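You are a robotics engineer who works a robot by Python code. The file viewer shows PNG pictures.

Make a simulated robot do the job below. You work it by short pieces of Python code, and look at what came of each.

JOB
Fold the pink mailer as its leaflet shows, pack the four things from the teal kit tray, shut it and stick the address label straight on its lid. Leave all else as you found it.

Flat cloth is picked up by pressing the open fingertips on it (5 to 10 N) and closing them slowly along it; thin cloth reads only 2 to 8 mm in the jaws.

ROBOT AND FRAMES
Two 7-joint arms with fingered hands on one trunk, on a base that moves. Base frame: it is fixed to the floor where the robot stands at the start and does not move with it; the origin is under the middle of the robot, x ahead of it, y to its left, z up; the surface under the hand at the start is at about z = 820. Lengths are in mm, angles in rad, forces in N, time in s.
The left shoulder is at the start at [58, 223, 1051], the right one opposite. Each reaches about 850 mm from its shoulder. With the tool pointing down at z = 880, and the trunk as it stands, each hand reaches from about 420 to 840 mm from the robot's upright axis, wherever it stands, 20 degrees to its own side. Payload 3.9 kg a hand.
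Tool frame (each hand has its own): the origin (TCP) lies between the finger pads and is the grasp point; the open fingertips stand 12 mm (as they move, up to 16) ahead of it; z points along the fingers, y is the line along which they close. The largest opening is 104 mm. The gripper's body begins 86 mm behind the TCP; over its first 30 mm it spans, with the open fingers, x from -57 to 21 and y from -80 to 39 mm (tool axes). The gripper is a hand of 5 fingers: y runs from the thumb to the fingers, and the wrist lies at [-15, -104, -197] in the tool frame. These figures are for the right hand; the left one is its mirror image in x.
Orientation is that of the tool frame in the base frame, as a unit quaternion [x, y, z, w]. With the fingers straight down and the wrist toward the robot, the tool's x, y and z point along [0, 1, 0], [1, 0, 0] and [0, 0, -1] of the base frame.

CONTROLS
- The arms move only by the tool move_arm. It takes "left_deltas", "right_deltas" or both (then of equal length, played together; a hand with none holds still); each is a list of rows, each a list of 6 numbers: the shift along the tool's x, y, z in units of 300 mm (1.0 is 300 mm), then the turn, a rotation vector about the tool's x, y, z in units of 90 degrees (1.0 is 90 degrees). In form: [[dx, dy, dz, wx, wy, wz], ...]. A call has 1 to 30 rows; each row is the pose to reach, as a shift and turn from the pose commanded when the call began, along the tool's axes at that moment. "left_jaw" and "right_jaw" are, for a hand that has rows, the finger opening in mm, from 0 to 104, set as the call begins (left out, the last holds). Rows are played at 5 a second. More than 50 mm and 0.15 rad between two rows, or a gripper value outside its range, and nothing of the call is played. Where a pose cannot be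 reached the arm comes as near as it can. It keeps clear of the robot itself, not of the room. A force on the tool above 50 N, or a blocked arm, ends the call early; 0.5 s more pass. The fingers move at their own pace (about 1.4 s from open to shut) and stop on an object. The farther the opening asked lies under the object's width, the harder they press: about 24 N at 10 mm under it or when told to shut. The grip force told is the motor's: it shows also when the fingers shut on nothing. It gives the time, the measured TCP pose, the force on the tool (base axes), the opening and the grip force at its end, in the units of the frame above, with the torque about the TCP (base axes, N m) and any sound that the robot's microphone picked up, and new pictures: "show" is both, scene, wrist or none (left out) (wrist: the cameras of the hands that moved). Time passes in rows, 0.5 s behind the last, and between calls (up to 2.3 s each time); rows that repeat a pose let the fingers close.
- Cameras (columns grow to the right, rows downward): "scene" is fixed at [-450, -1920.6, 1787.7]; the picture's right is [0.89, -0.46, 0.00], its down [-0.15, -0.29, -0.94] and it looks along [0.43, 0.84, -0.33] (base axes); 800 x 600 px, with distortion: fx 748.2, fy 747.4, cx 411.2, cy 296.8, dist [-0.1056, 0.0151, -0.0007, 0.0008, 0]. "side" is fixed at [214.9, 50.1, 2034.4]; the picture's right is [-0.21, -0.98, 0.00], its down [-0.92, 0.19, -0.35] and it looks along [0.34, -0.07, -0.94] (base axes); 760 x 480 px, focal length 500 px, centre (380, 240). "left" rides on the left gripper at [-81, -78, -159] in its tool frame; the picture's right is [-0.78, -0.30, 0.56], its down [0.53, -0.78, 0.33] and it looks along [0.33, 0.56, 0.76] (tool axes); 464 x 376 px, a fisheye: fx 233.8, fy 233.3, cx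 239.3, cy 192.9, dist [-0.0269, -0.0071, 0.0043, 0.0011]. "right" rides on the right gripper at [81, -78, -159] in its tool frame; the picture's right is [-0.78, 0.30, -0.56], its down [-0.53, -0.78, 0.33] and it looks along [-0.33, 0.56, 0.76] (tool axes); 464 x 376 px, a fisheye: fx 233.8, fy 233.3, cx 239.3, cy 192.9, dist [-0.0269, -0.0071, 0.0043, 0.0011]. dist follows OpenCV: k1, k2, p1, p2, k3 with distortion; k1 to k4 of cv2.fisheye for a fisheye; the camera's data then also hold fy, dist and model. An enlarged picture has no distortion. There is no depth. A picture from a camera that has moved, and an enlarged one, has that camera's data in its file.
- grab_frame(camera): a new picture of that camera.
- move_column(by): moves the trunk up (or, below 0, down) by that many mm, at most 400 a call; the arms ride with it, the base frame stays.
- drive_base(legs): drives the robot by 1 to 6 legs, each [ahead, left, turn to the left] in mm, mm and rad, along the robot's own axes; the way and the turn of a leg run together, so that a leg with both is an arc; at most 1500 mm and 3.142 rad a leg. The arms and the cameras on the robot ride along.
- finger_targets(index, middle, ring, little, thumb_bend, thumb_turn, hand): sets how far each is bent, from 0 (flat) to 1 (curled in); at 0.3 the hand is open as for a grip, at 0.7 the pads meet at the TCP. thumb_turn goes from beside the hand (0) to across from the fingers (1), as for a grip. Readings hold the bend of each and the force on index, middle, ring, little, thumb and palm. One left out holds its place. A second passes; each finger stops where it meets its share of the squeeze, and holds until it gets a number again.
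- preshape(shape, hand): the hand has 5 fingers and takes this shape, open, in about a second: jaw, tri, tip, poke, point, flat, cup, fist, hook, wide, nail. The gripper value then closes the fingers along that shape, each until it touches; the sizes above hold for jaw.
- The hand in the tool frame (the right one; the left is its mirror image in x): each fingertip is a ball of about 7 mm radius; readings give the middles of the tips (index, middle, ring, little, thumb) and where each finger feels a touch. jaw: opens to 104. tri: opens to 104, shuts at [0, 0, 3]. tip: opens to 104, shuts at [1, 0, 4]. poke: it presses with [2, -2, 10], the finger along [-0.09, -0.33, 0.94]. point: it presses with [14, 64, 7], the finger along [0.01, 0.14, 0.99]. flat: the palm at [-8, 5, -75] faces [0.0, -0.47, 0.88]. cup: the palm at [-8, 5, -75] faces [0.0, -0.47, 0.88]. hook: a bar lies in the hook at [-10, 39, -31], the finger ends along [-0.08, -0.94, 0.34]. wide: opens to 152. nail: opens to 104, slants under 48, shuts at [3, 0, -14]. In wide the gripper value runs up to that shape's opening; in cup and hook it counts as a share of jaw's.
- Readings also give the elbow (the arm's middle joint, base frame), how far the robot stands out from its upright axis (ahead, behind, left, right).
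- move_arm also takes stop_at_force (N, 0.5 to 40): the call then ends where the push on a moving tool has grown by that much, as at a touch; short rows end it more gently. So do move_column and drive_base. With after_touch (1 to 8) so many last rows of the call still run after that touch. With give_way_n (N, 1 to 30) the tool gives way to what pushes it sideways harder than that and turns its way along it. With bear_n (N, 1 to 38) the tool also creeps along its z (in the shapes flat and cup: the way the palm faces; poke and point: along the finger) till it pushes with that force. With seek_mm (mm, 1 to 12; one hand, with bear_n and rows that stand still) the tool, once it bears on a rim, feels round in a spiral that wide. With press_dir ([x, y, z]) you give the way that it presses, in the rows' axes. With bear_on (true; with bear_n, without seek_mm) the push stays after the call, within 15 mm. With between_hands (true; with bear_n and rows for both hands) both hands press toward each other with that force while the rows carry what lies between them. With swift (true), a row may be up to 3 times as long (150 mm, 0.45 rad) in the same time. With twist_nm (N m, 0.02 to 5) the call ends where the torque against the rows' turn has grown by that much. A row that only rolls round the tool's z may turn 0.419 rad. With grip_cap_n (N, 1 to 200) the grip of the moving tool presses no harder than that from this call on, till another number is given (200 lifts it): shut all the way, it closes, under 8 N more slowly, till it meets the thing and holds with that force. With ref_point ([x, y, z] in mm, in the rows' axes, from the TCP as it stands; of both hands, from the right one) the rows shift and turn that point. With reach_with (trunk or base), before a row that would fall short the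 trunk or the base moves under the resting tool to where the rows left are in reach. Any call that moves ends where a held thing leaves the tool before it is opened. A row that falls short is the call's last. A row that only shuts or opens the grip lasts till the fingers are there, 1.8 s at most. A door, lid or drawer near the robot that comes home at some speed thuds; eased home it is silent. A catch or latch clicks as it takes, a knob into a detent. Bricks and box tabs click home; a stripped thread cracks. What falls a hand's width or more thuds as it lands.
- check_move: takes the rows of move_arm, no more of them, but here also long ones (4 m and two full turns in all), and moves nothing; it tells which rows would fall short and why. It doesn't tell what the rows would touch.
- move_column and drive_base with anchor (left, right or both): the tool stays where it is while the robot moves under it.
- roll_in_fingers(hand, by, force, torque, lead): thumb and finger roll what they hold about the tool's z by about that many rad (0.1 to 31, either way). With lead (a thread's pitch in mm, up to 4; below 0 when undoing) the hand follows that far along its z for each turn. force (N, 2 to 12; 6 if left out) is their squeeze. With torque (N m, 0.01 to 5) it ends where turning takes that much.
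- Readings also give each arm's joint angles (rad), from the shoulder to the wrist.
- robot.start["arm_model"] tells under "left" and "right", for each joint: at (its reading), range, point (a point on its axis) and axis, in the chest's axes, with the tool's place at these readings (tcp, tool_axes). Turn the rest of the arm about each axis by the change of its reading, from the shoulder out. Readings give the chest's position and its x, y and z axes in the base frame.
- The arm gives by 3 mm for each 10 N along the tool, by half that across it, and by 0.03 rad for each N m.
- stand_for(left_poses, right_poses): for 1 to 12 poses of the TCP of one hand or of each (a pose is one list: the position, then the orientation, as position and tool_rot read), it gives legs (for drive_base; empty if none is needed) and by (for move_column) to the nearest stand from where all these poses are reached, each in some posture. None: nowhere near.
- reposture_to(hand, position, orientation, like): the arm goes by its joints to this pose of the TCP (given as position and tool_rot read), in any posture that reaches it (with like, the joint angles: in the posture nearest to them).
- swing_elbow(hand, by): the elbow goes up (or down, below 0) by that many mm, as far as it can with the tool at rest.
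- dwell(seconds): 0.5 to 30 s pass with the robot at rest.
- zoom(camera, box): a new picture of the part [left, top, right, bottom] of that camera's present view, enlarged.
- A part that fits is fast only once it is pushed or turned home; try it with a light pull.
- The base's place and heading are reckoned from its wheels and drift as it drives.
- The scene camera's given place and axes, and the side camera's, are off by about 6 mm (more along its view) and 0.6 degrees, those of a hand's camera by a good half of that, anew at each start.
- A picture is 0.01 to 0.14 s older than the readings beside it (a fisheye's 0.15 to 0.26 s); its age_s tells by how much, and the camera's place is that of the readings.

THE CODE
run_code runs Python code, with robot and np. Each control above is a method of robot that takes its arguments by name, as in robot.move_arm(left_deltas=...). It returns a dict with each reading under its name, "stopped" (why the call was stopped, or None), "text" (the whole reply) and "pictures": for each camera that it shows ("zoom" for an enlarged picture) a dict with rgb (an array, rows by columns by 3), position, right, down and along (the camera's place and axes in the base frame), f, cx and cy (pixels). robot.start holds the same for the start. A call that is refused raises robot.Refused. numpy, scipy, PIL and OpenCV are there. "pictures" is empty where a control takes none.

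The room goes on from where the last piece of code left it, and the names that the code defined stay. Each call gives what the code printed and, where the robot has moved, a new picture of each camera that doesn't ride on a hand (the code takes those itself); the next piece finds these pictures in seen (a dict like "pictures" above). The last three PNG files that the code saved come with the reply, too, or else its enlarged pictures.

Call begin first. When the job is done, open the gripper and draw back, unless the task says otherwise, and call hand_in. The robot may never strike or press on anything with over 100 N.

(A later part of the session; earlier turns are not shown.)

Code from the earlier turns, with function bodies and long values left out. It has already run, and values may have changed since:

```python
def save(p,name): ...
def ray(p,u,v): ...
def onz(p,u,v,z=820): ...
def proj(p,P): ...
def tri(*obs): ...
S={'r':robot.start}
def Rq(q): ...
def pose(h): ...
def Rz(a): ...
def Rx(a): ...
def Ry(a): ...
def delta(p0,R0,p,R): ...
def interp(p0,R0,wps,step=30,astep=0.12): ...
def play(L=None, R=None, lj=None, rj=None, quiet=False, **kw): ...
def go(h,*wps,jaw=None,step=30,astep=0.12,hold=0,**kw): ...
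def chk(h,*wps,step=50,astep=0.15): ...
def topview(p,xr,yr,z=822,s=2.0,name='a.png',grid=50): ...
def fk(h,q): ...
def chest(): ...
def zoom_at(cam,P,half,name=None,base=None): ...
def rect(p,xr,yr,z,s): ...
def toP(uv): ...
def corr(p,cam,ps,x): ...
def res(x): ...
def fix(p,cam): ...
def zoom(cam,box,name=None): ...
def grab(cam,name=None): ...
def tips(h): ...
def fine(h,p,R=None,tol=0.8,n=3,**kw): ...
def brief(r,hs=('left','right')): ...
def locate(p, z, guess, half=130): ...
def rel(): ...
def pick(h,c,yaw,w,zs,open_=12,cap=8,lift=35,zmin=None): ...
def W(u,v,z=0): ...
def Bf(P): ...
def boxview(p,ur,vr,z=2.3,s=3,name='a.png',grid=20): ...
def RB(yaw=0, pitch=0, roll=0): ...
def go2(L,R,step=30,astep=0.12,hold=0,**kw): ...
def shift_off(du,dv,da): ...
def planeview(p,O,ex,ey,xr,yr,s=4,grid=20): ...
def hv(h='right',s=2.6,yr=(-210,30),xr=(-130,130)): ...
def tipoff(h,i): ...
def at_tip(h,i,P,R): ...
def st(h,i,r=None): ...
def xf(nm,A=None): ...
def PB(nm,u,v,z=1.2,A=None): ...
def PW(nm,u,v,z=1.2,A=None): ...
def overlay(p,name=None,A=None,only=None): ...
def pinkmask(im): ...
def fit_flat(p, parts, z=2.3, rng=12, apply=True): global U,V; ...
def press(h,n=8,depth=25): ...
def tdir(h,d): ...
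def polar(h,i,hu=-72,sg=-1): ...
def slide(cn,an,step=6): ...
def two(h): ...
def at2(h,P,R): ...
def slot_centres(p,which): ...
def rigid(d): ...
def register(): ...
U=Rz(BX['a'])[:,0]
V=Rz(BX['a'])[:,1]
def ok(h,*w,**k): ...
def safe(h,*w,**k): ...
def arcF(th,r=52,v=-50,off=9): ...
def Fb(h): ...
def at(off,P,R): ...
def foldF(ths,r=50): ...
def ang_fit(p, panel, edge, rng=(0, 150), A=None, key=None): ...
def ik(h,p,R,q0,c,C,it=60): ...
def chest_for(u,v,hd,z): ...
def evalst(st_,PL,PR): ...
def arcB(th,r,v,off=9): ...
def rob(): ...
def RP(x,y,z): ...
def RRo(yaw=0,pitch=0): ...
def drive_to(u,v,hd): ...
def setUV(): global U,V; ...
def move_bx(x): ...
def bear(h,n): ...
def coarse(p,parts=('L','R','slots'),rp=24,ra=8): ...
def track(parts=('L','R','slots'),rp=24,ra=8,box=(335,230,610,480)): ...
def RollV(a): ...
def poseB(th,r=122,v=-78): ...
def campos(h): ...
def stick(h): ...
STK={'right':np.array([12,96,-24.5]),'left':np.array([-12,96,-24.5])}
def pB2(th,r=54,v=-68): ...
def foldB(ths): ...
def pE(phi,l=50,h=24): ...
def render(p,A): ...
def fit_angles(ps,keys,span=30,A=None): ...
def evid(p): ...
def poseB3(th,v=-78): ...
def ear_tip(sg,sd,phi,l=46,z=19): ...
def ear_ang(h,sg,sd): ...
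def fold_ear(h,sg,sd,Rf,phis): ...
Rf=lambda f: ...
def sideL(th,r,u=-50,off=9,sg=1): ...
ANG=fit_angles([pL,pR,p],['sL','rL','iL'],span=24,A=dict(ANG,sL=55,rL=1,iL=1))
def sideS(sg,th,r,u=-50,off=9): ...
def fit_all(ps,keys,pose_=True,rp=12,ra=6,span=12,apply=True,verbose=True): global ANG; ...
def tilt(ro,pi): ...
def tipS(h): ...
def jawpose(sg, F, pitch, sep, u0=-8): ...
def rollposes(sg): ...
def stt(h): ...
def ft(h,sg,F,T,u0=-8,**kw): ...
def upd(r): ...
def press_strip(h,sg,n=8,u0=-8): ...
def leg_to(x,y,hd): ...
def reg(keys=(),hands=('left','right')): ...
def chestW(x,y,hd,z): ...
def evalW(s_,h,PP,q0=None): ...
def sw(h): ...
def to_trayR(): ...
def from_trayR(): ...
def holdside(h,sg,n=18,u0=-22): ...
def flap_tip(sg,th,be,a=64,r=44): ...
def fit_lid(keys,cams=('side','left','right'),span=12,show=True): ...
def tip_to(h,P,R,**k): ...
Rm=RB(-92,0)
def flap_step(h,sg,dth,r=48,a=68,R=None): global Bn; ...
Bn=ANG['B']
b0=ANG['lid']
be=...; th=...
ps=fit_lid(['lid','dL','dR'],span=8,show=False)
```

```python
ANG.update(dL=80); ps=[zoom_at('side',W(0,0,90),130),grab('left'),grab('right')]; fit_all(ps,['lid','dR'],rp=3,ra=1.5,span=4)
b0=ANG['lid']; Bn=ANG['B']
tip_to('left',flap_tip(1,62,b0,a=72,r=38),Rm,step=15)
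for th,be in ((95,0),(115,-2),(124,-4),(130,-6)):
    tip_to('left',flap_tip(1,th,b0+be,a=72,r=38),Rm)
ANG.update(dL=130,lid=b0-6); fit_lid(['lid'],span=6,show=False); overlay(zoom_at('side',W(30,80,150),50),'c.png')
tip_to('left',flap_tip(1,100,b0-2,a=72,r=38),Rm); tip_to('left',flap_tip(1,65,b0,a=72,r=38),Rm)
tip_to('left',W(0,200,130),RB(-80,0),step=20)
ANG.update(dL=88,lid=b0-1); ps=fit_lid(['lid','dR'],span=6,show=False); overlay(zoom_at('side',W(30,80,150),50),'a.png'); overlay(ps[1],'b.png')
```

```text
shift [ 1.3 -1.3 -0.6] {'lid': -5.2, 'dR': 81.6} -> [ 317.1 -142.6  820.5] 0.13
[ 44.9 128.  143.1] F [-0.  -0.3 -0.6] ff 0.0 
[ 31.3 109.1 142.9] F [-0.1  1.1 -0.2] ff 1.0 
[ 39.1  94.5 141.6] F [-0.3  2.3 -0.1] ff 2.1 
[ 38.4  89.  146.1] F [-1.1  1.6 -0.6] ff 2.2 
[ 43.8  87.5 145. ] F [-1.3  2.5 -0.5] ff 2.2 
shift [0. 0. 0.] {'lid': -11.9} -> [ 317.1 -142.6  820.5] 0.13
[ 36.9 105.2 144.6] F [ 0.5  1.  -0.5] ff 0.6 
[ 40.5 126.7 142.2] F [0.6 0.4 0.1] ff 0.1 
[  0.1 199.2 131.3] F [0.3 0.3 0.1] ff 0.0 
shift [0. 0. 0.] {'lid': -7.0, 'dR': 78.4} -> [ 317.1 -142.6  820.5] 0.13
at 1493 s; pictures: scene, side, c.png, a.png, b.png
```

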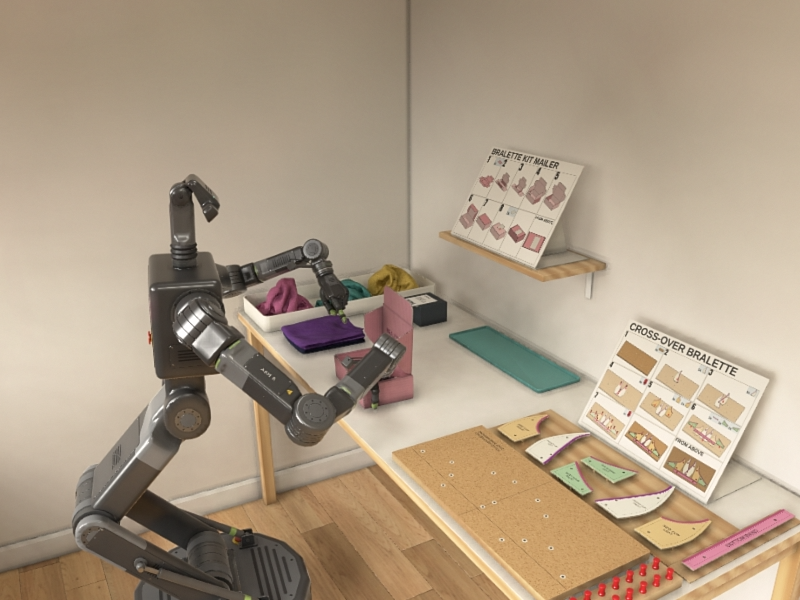

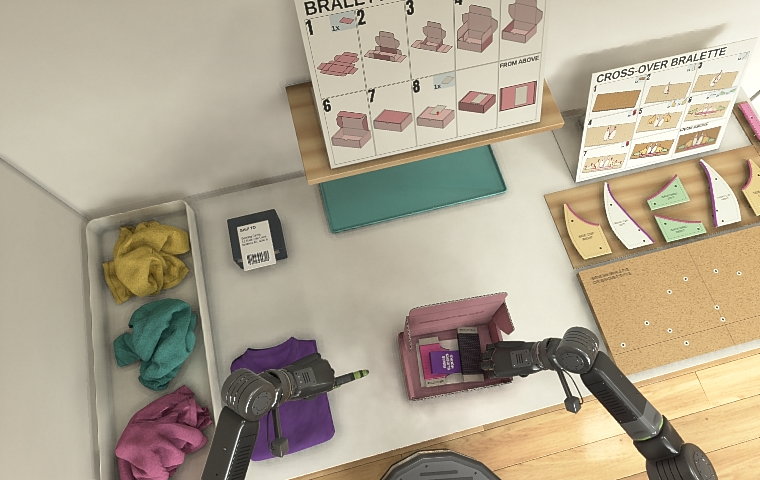

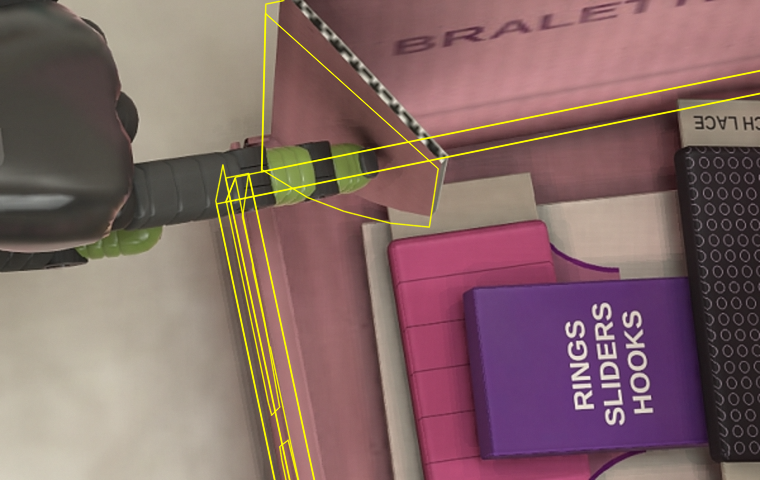

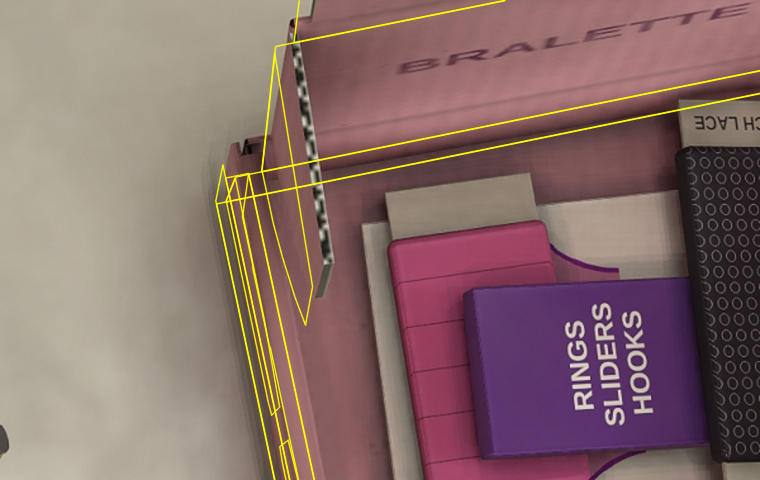

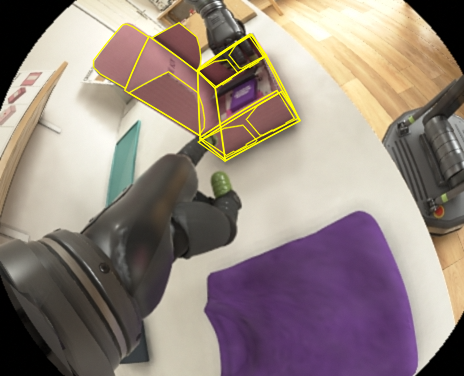

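```python
p,R=pose('right'); safe('right',p+[0,0,8]-V*2,p+[0,0,30]-V*3,p+[0,0,92]-V*3-U*6,step=10); safe('right',(W(-70,-230,140),RB(60,0)))
safe('left',(W(-70,250,140),RB(-60,0)))
upd(robot.preshape(shape='jaw',hand='left')); stick('right')
safe('left',(W(-70,200,130),RB(-60,0)),jaw=24); safe('right',(W(-80,-260,130),RB(55,0)))
ANG['dL']=90; ps=[zoom_at('side',W(0,0,90),130),grab('left'),grab('right')]; fit_all(ps,['B','lid','dR'],rp=4,ra=2,span=5)
overlay(zoom_at('side',W(0,0,90),90),'a.png'); overlay(ps[1],'b.png'); overlay(ps[2],'c.png')
```

```text
[[11.8, 96.2, -25.0], [-9.9, -6.8, -57.7], [-24.8, -9.8, -62.3], [-40.0, -10.6, -67.1], [11.1, 37.2, -34.4]] [0.0, 1.0, 1.0, 1.0, 1.0, 0.93]
shift [-0.6 -0.8 -1.3] {'B': 92.7, 'lid': -7.0, 'dR': 79.9} -> [ 316.5 -143.4  820.5] -1.21
at 1513 s; pictures: scene, side, a.png, b.png, c.png
```

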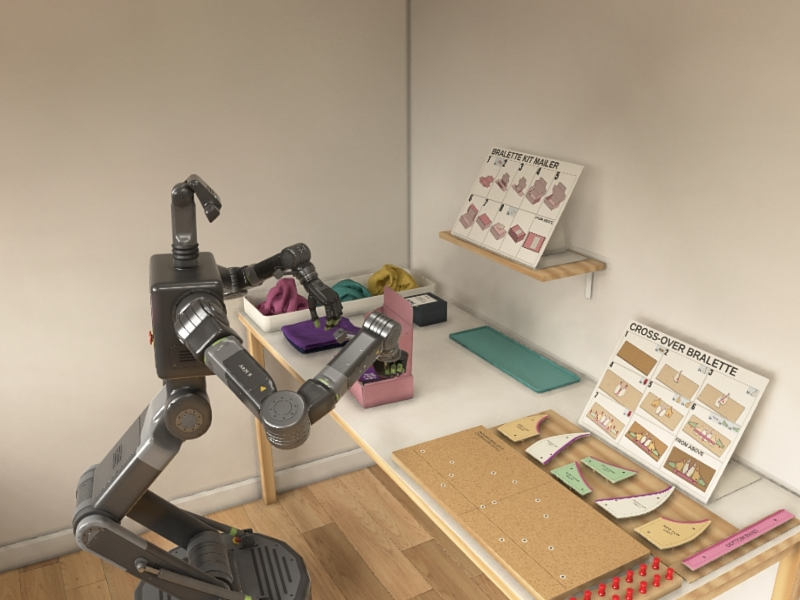

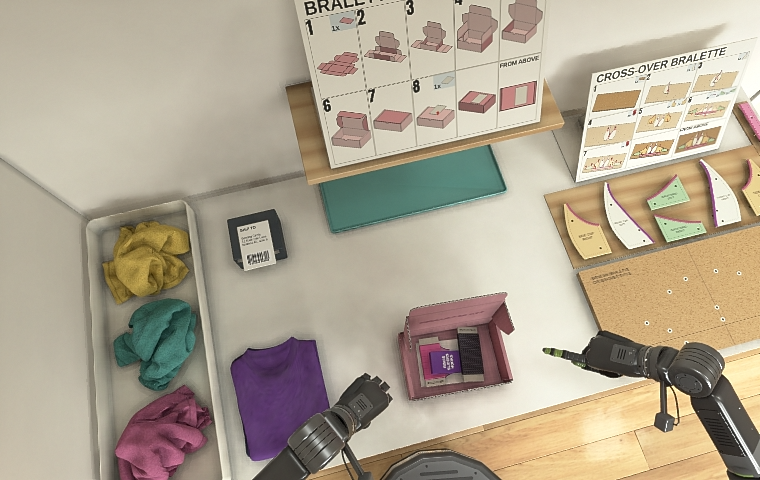

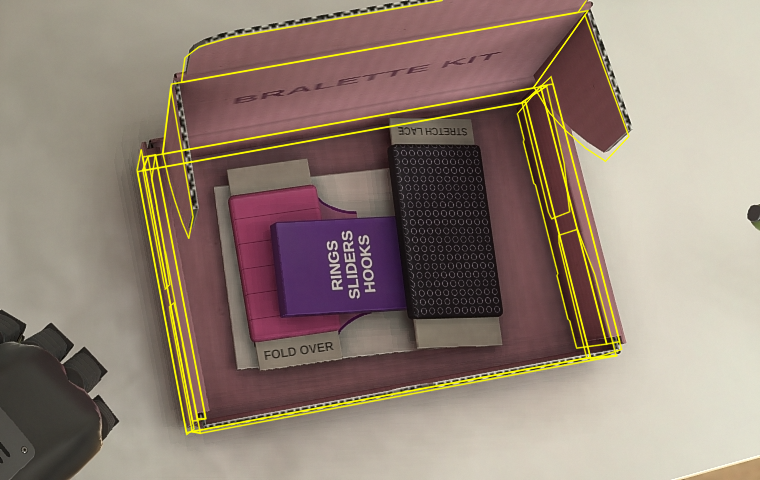

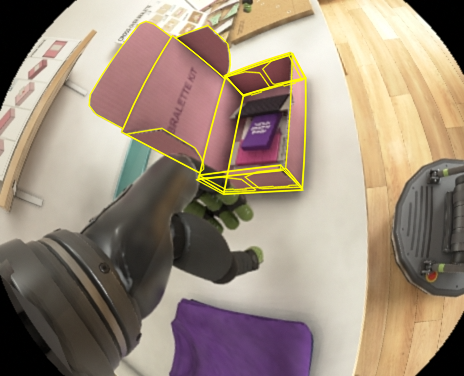

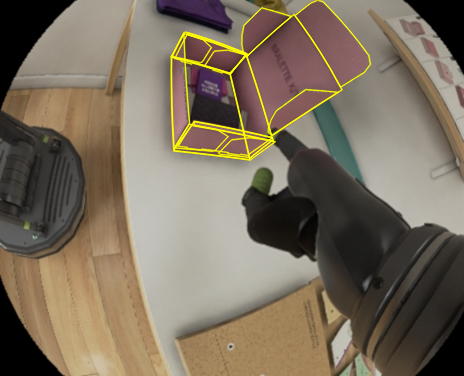

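```python
ANG.update(B=87.5,lid=-2.5); move_bx([1.5,-1,0])
ps=[zoom_at('side',W(0,0,90),130),grab('left'),grab('right')]; fit_all(ps,['B','lid','dR'],rp=3,ra=1.5,span=4); overlay(zoom_at('side',W(0,0,90),90),'c.png')
Rr=RB(-90,0); u0=-47
safe('left',(W(u0,170,120),Rr),(W(u0,111,100),Rr)); fine('left',W(u0,109,92),Rr)
r=go('left',(W(u0,109,30),Rr),step=6,stop_at_force=3,quiet=True); assert not r['stopped'],r['stopped']
press('left',30)
R90=RB(90,0); b0=ANG['lid']; Bn=ANG['B']
safe('right',at(STK['right'],W(10,-190,140),RB(80,0)))
tip_to('right',flap_tip(-1,62,b0,a=72,r=38),R90,step=15)
for th,be in ((95,0),(112,-2),(121,-4)):
    tip_to('right',flap_tip(-1,th,b0+be,a=72,r=38),R90)
ANG.update(dR=122,lid=b0-4); ps=[zoom_at('side',W(0,0,90),130),grab('left'),grab('right')]; fit_all(ps,['lid','dR'],rp=2,ra=1.5,span=6); overlay(zoom_at('side',W(30,-80,150),50),'b.png')
tip_to('right',flap_tip(-1,100,b0-2,a=72,r=38),R90); tip_to('right',flap_tip(-1,60,b0,a=72,r=38),R90)
ANG.update(dR=87,lid=b0-1); ps=fit_lid(['lid','dR'],span=6,show=False); overlay(zoom_at('side',W(30,-80,150),50),'a.png')
```

```text
shift [-0.7  1.3  0.1] {'B': 90.1, 'lid': -3.1, 'dR': 78.9} -> [ 317.3 -143.1  820.5] -1.06
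left fine err [ 0.8  0.7 -0.2]
left p [271.4 -35.2 834.1] q [ 1.    -0.009  0.003  0.014] F [-1.2  1.4 24.9] w 23.6 g 0.0 ff [19.3, 9.4, 0.0, 0.0, 0.0, 0.1]
tips [[-54.1, 90.3, 10.9], [-36.3, 87.5, 10.9], [-20.8, 86.3, 14.6], [-4.8, 86.0, 26.8], [-48.0, 127.4, 10.5]]
[  48.2 -128.1  143.1] F [-0.2  0.6  0.4] ff 0.0 
[  38.4 -109.8  142.2] F [ 0.3 -1.7  0. ] ff 0.9 
[ 37.2 -97.1 146. ] F [-0.3 -0.7  0. ] ff 1.3 
[ 43.9 -90.8 142.3] F [-0.4 -2.4 -0.3] ff 1.7 
shift [ 4.2 -0.7 -0.2] {'lid': -7.1, 'dR': 127.4} -> [ 321.5 -143.9  820.5] -1.22
[  39.2 -105.9  146.1] F [ 0.1 -0.8 -0.1] ff 0.5 
[  47.  -128.9  142.1] F [ 0.1  0.7 -0.1] ff 0.1 
shift [0. 0. 0.] {'lid': -3.8, 'dR': 92.0} -> [ 321.5 -143.9  820.5] -1.22
at 1536 s; pictures: scene, side, c.png, b.png, a.png
```

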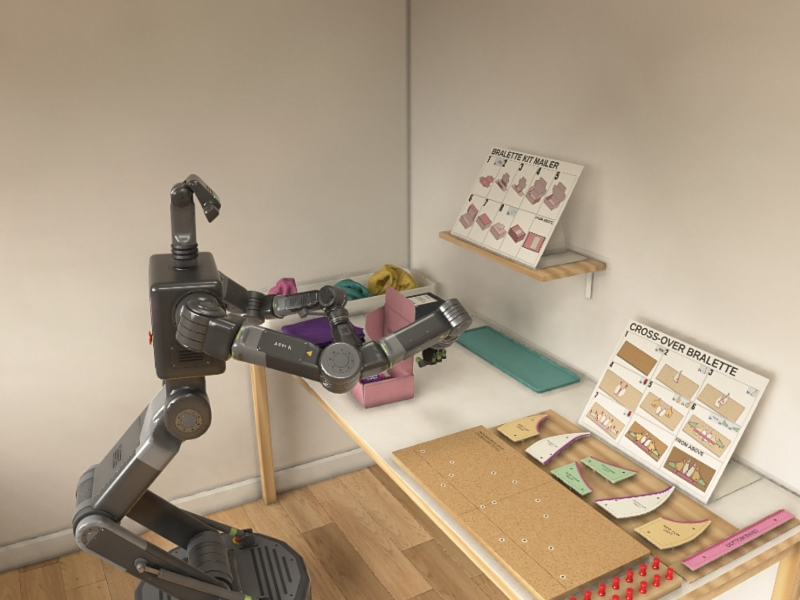

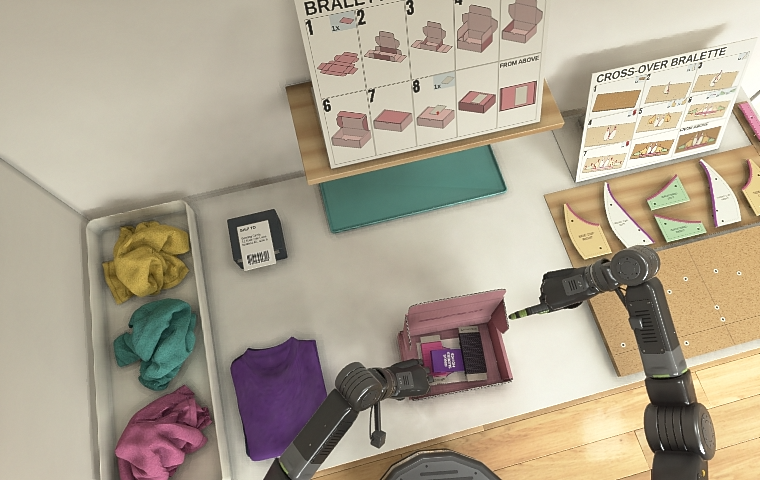

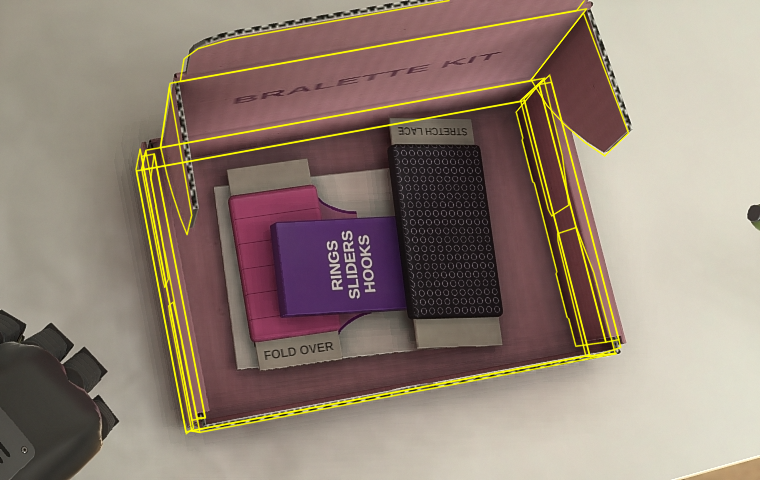

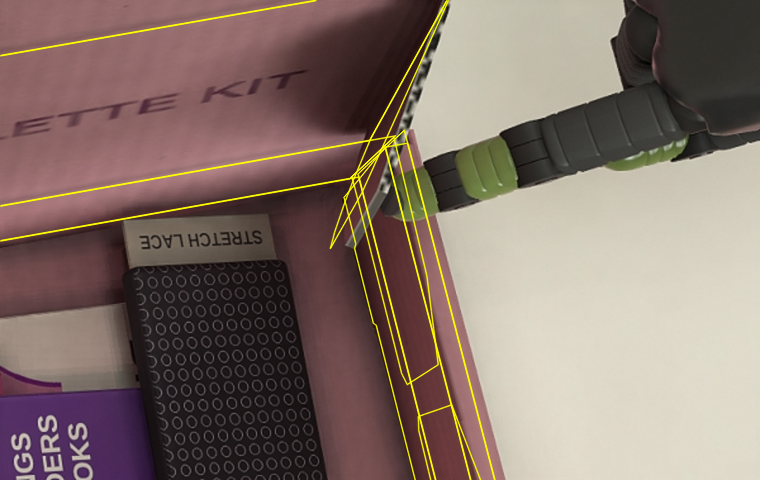

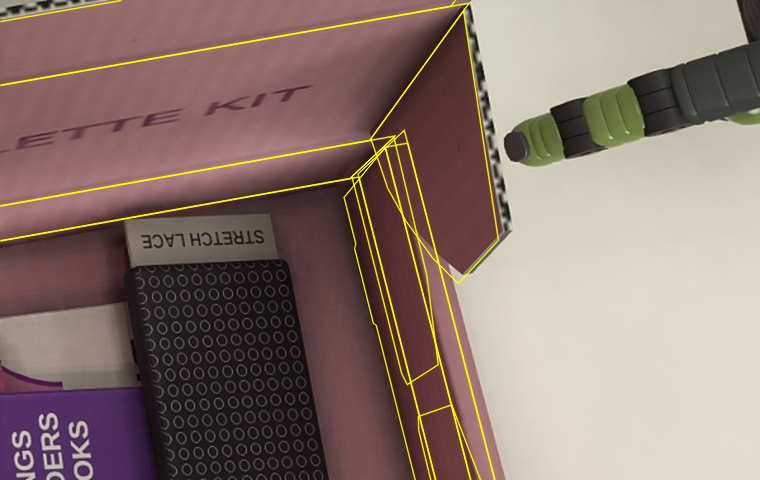

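```python
ANG.update(dR=90,dL=90)
safe('right',at(STK['right'],W(20,-200,170),RB(70,0)),(W(-40,-260,260),RB(30,0)))
upd(robot.preshape(shape='jaw',hand='right'))
safe('right',(W(20,-160,310),RB(10,0)),jaw=36)
ps=[zoom_at('side',W(0,0,120),130),grab('left'),grab('right')]; fit_all(ps,['B','lid','tuck'],rp=2,ra=1,span=4)
Pt=PB('tuck',280+46,-15); print(Pt,PB('tuck',342,-15))
def tuckpose(th,h=46,v=-15,k=0.85,A=None):
    A=dict(A or ANG,tuck=th); phi=A['B']+A['lid']+th-90
    R=RB(0,phi*k); return (PW('tuck',280+h,v,1.2,A)-R[:,2]*2,R)
chk('right',(W(Pt[0],-15,300),RB(0,-2)),*[tuckpose(t) for t in (0,30,60,90,105)])
safe('right',(W(Pt[0],-15,305),RB(0,-2)))
overlay(ps[0],'a.png'); overlay(grab('right'),'b.png'); overlay(grab('left'),'c.png')
```

```text
shift [-1.6  1.3  0.6] {'B': 90.1, 'lid': -3.8, 'tuck': -0.3} -> [ 320.  -142.6  820.5] -0.62
[ 84.125 -15.    254.796] [ 85.241 -15.    270.757]
16 rows: every row is in reach
right fingertips at the last pose, as now bent (base frame): [[360.0, -151.0, 1045.0], [360.0, -168.0, 1046.0], [356.0, -184.0, 1047.0], [343.0, -200.0, 1050.0], [355.0, -157.0, 995.0]]
at 1545 s; pictures: scene, side, a.png, b.png, c.png
```

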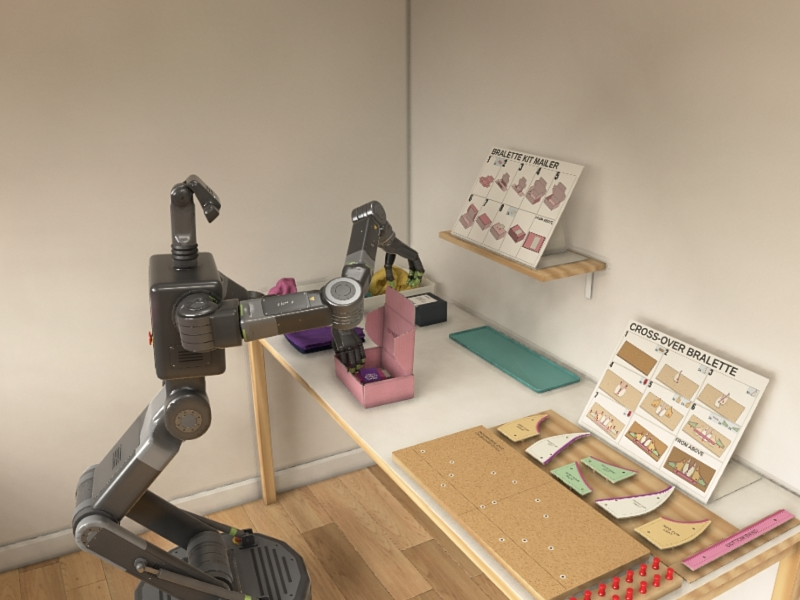

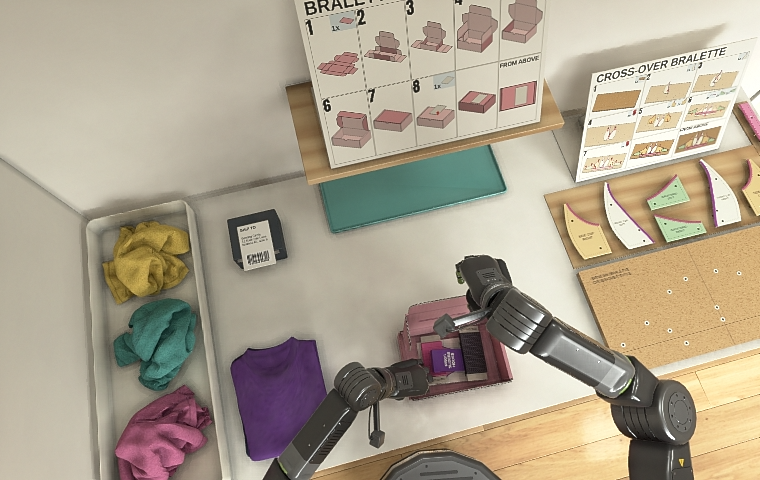

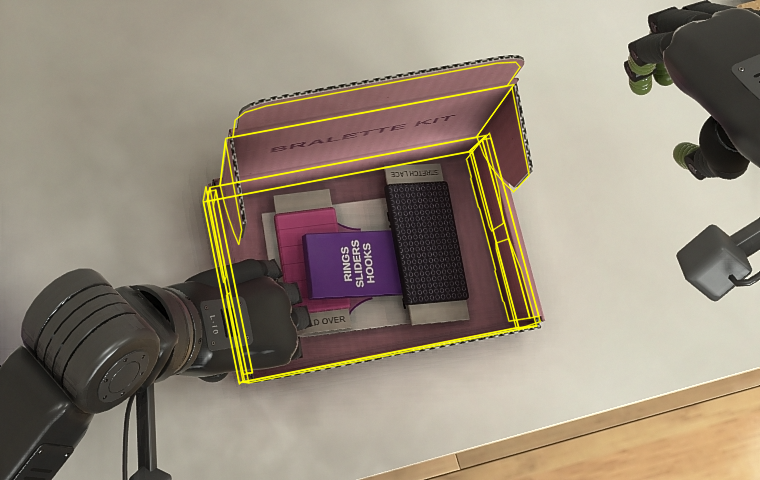

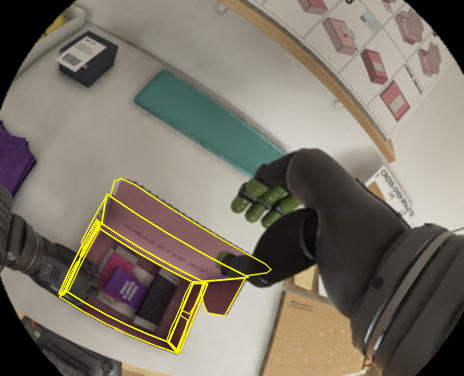

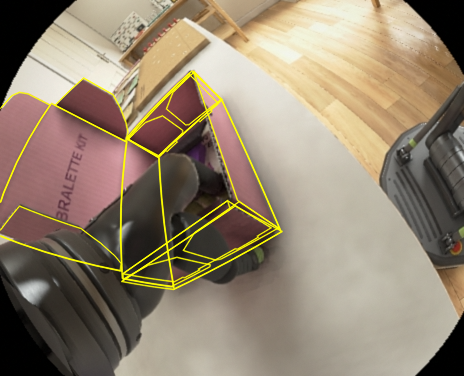

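```python
r=go('right',tuckpose(0),step=6,stop_at_force=2,quiet=True); print(r['stopped'])
r=go('right',pose('right')[0],jaw=0,hold=7,grip_cap_n=16,quiet=True); stt('right')
A0=dict(ANG)
for ths in ((8,16),(24,32),(41,50)):
    safe('right',*[tuckpose(t,A=A0) for t in ths],step=4,astep=0.05); stt('right')
ANG['tuck']=48; ps=fit_lid(['lid','tuck'],cams=('scene','left','right'),span=8)
```

```text
None
F [ 90.1 -25.1 253.7] T [ 76.4 -13.5 253.8] w 0.0 force [ 0.  -0.2  0. ] ff [8.4, 2.7, 2.4, 2.0, 15.6, 0.0]  
F [ 74.6 -24.7 254.5] T [ 61.  -13.9 252.6] w 0.0 force [0.5 1.6 2.1] ff [7.7, 2.0, 3.2, 4.2, 17.1, 0.0]  
F [ 64.4 -25.  252.6] T [ 51.6 -14.2 247.4] w 0.0 force [-0.9  1.9  9.2] ff [8.1, 1.8, 3.8, 6.4, 18.9, 0.0]  
F [ 51.8 -25.6 244.3] T [ 40.9 -14.8 236.1] w 0.0 force [-1.6  3.7 10.1] ff [10.8, 2.7, 4.1, 3.4, 15.4, 0.0]  
shift [0. 0. 0.] {'lid': -3.3, 'tuck': 47.6} -> [ 320.  -142.6  820.5] -0.62
at 1556 s; pictures: scene, side, a.png, b.png, c.png
```

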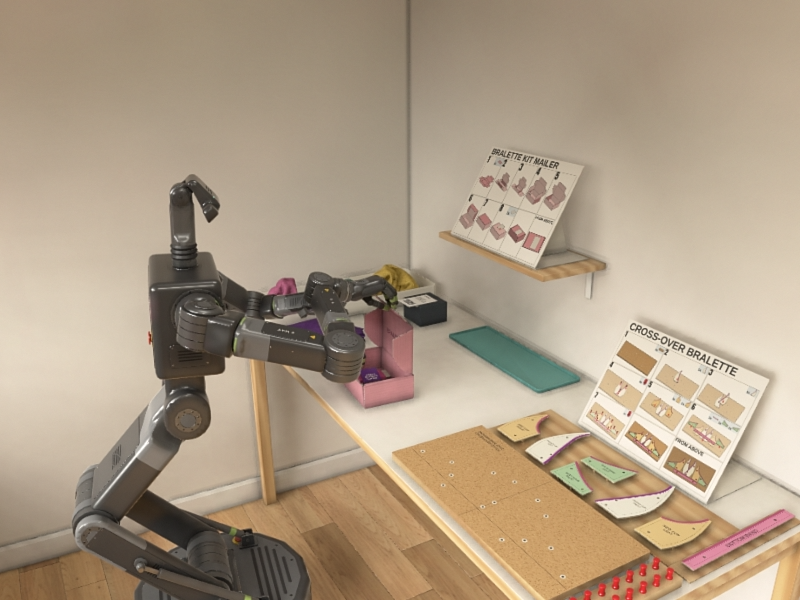

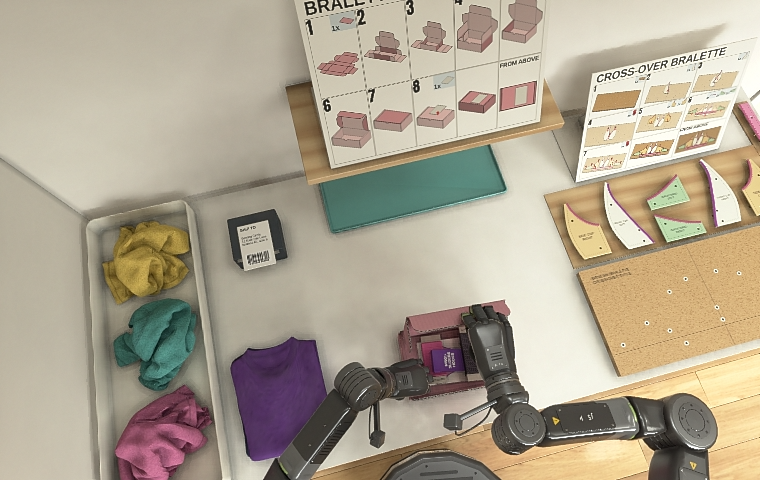

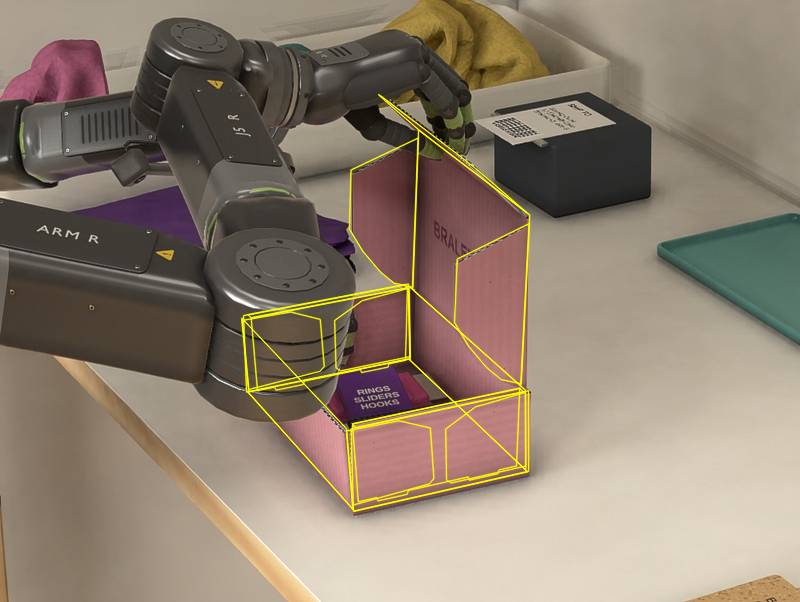

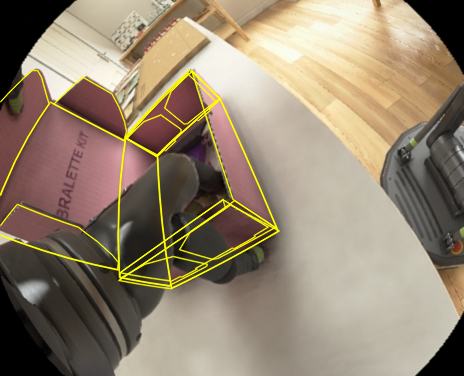

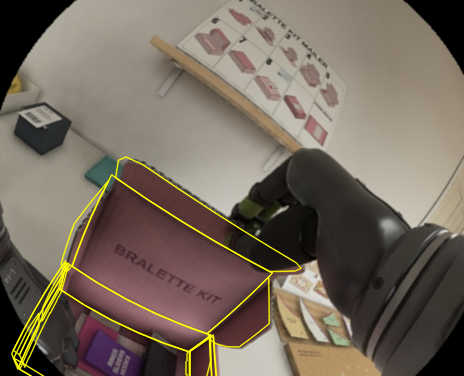

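```python
print(S['r']['right_elbow'])
for ths in ((59,68),(77,86),(93,99)):
    safe('right',*[tuckpose(t,A=A0,k=0.8) for t in ths],step=4,astep=0.05); stt('right'); print(S['r']['right_elbow'])
ANG['tuck']=97; ps=fit_lid(['lid','tuck'],cams=('scene','left','right'),span=8)
```

```text
[107.2, -463.7, 1084.3]
F [ 45.1 -25.7 232.7] T [ 35.7 -14.3 221.1] w 0.0 force [-0.7  3.3  7.2] ff [12.3, 3.5, 3.8, 0.5, 13.9, 0.1]  
[95.2, -468.0, 1061.0]
F [ 40.  -25.4 220. ] T [ 33.8 -14.2 206.3] w 0.0 force [-0.6  3.1  6.1] ff [13.1, 3.8, 3.8, 0.0, 14.0, 0.1]  
[82.2, -467.9, 1031.0]
F [ 36.9 -26.7 209.7] T [ 33.1 -15.5 195.2] w 0.0 force [-0.5  4.7  6.8] ff [14.0, 5.4, 2.7, 0.0, 15.3, 0.1]  
[76.6, -463.8, 1012.1]
shift [0. 0. 0.] {'lid': -4.4, 'tuck': 100.8} -> [ 320.  -142.6  820.5] -0.62
at 1561 s; pictures: scene, side, a.png, b.png, c.png
```

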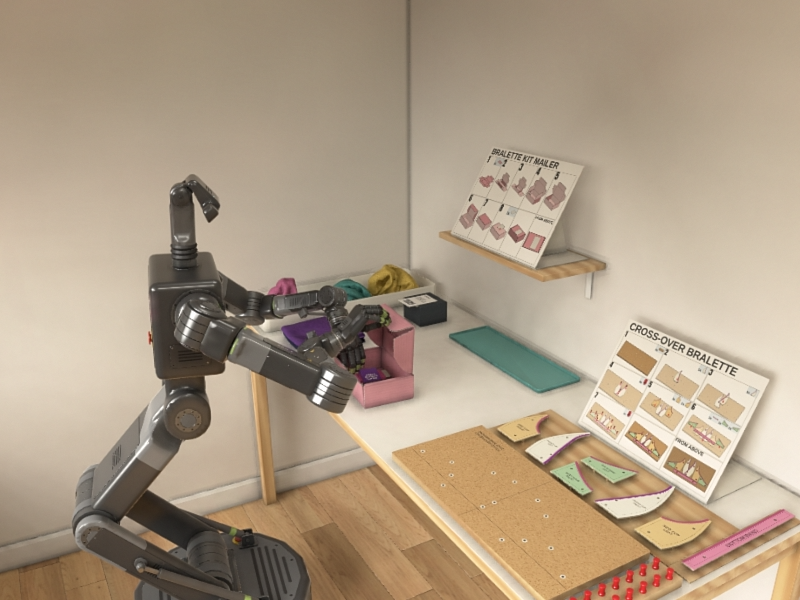

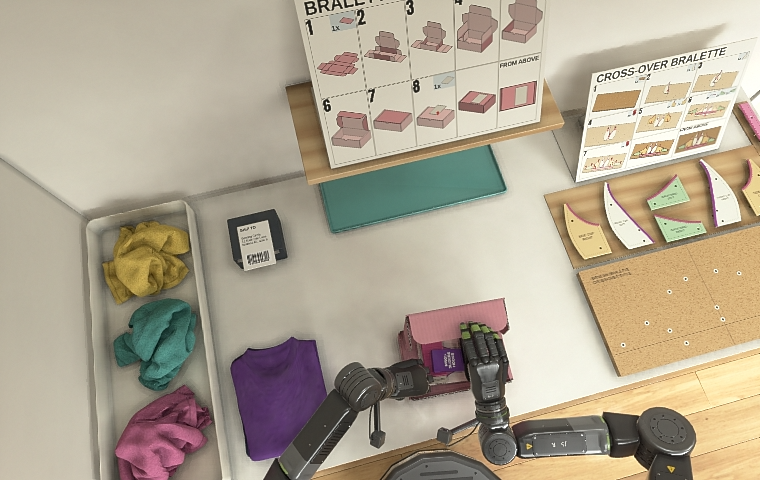

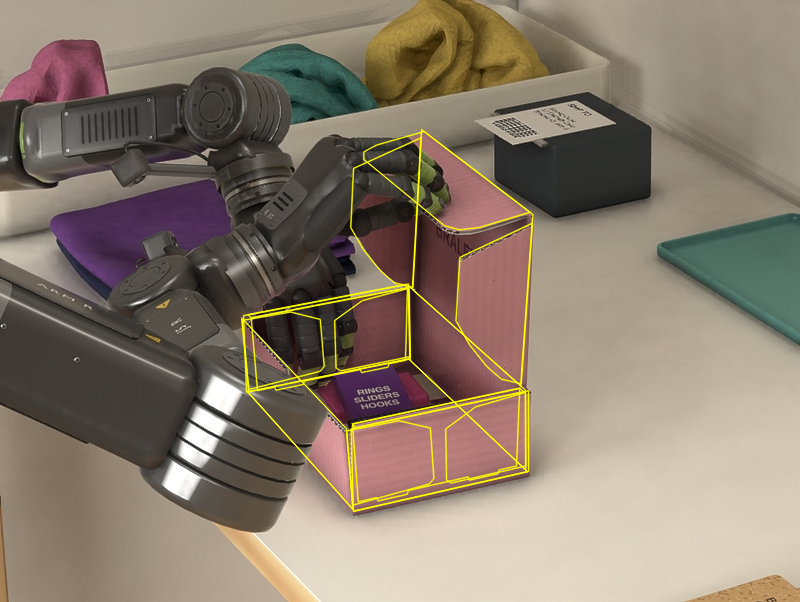

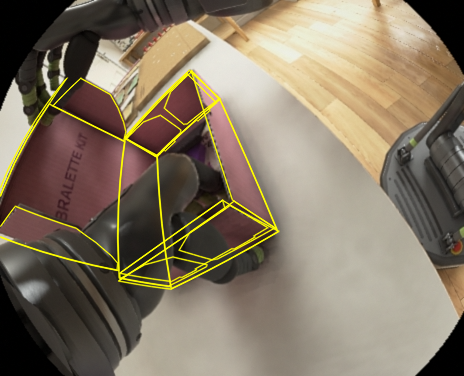

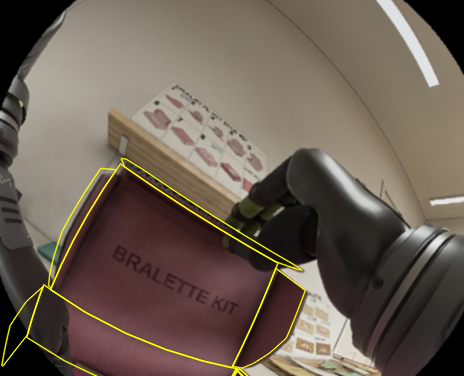

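```python
safe('right',*[tuckpose(t,A=A0,k=0.8) for t in (90,80,72)],step=4,astep=0.05); stt('right')
p,R=pose('right'); go('right',p,jaw=44,hold=5,grip_cap_n=200,quiet=True); stt('right')
p,R=pose('right'); safe('right',p-R[:,2]*45,step=10)
safe('right',(W(-60,-120,260),RB(15,35)),(W(-60,-250,200),RB(45,10)))
ANG['tuck']=64; ps=fit_lid(['lid','tuck','dR'],cams=('scene','side','right'),span=8)
```

```text
F [ 44.3 -26.5 226.8] T [ 35.5 -15.2 214.7] w 0.0 force [0.1 4.7 2.4] ff [12.6, 3.7, 2.1, 0.0, 15.0, 0.0]  
F [ 56.8 -26.  248.2] T [ 22.  -14.6 200.5] w 41.8 force [-0.2  0.5  0.5] ff [0.0, 0.0, 0.1, 0.1, 0.0, 0.1]  
shift [0. 0. 0.] {'lid': -5.1, 'tuck': 71.5, 'dR': 89.9} -> [ 320.  -142.6  820.5] -0.62
at 1572 s; pictures: scene, side, a.png, b.png, c.png
```

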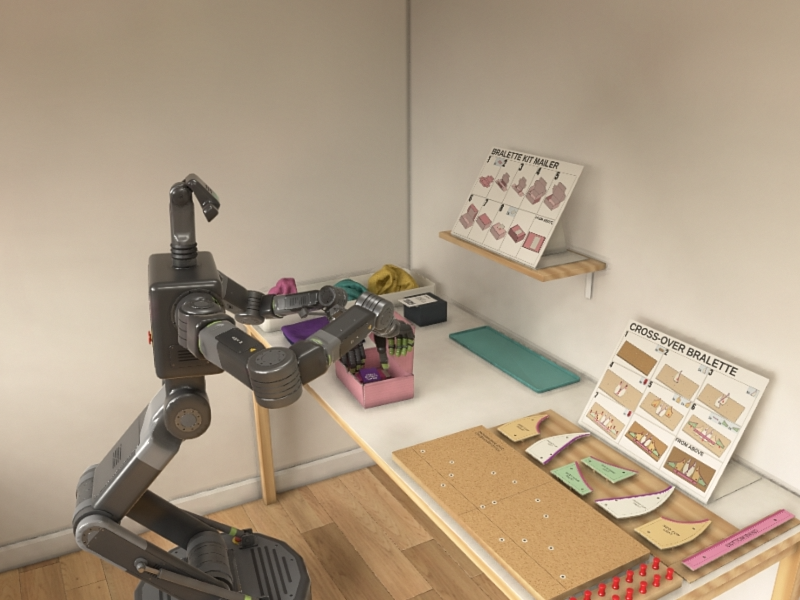

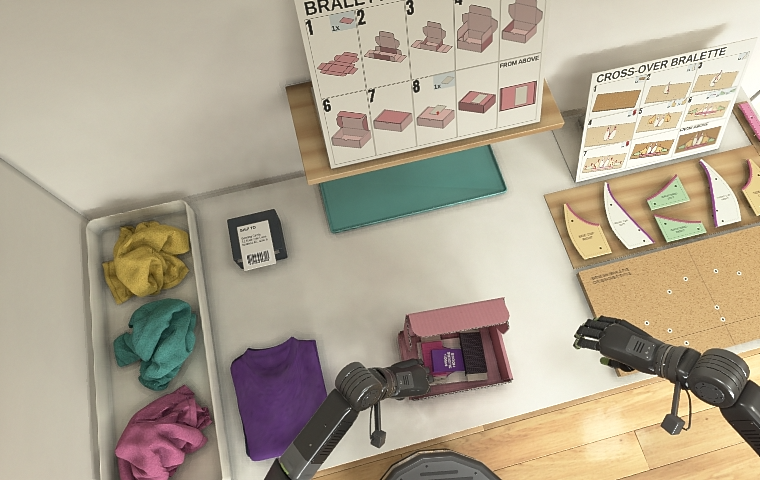

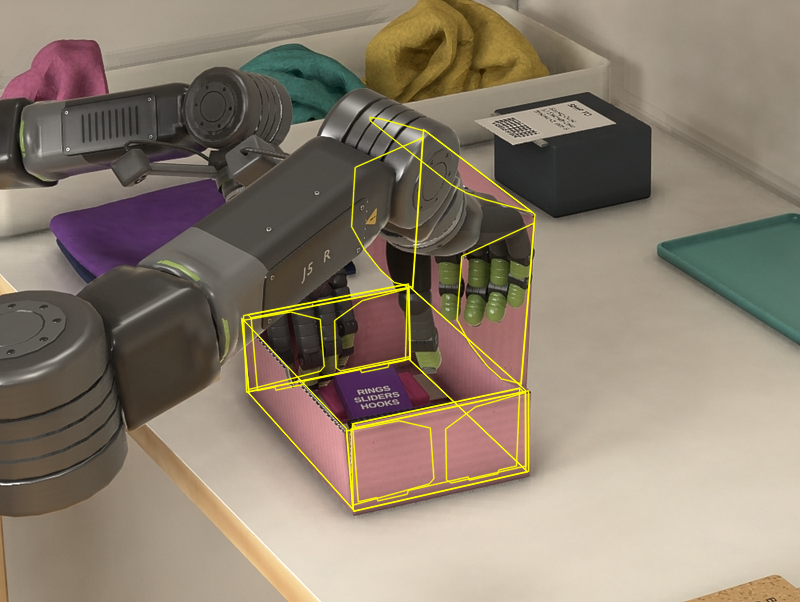

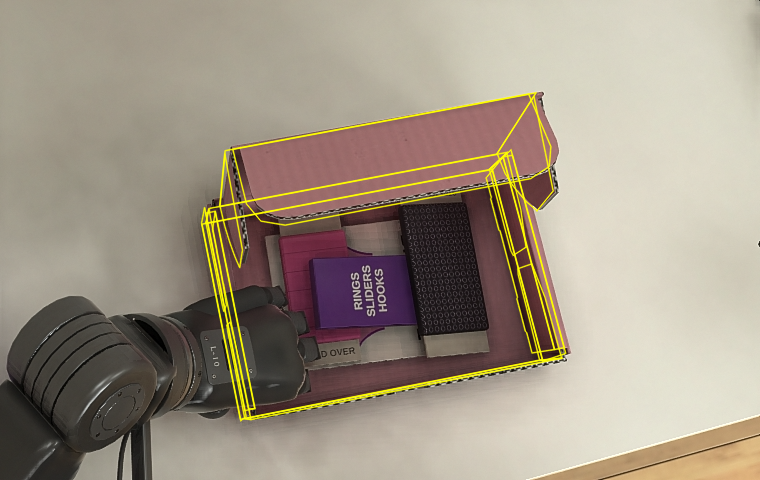

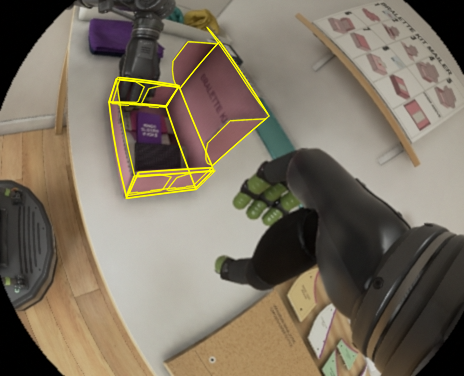

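```python
p,R=pose('left'); safe('left',p+[0,0,8]+V*1,p+[0,0,30]+V*2,p+[0,0,92]+V*2-U*8,step=10); safe('left',(W(-110,260,120),RB(-55,0)))
stick('left')
ANG['tuck']=68
ps=[zoom_at('side',W(0,0,120),130),grab('left'),grab('right')]; fit_all(ps,['B','lid','tuck'],rp=2,ra=1,span=4)
overlay(zoom_at('side',W(0,0,60),85),'a.png')
pF=zoom_at('side',W(-72,0,60),70); boxview(pF,(-100,-50),(-130,130),z=69.5,s=4,name='b.png',grid=10)
overlay(zoom_at('right',W(-40,-110,60),90),'c.png')
```

```text
[[-12.3, 95.7, -23.7], [9.3, -7.0, -57.8], [25.3, -9.8, -61.7], [41.3, -10.7, -67.5], [-11.5, 35.7, -34.4]] [0.0, 1.0, 1.0, 1.0, 1.0, 0.92]
shift [-1.6 -1.8  0. ] {'B': 90.9, 'lid': -7.1, 'tuck': 68.8} -> [ 318.3 -144.4  820.5] -0.62
at 1585 s; pictures: scene, side, a.png, b.png, c.png
```

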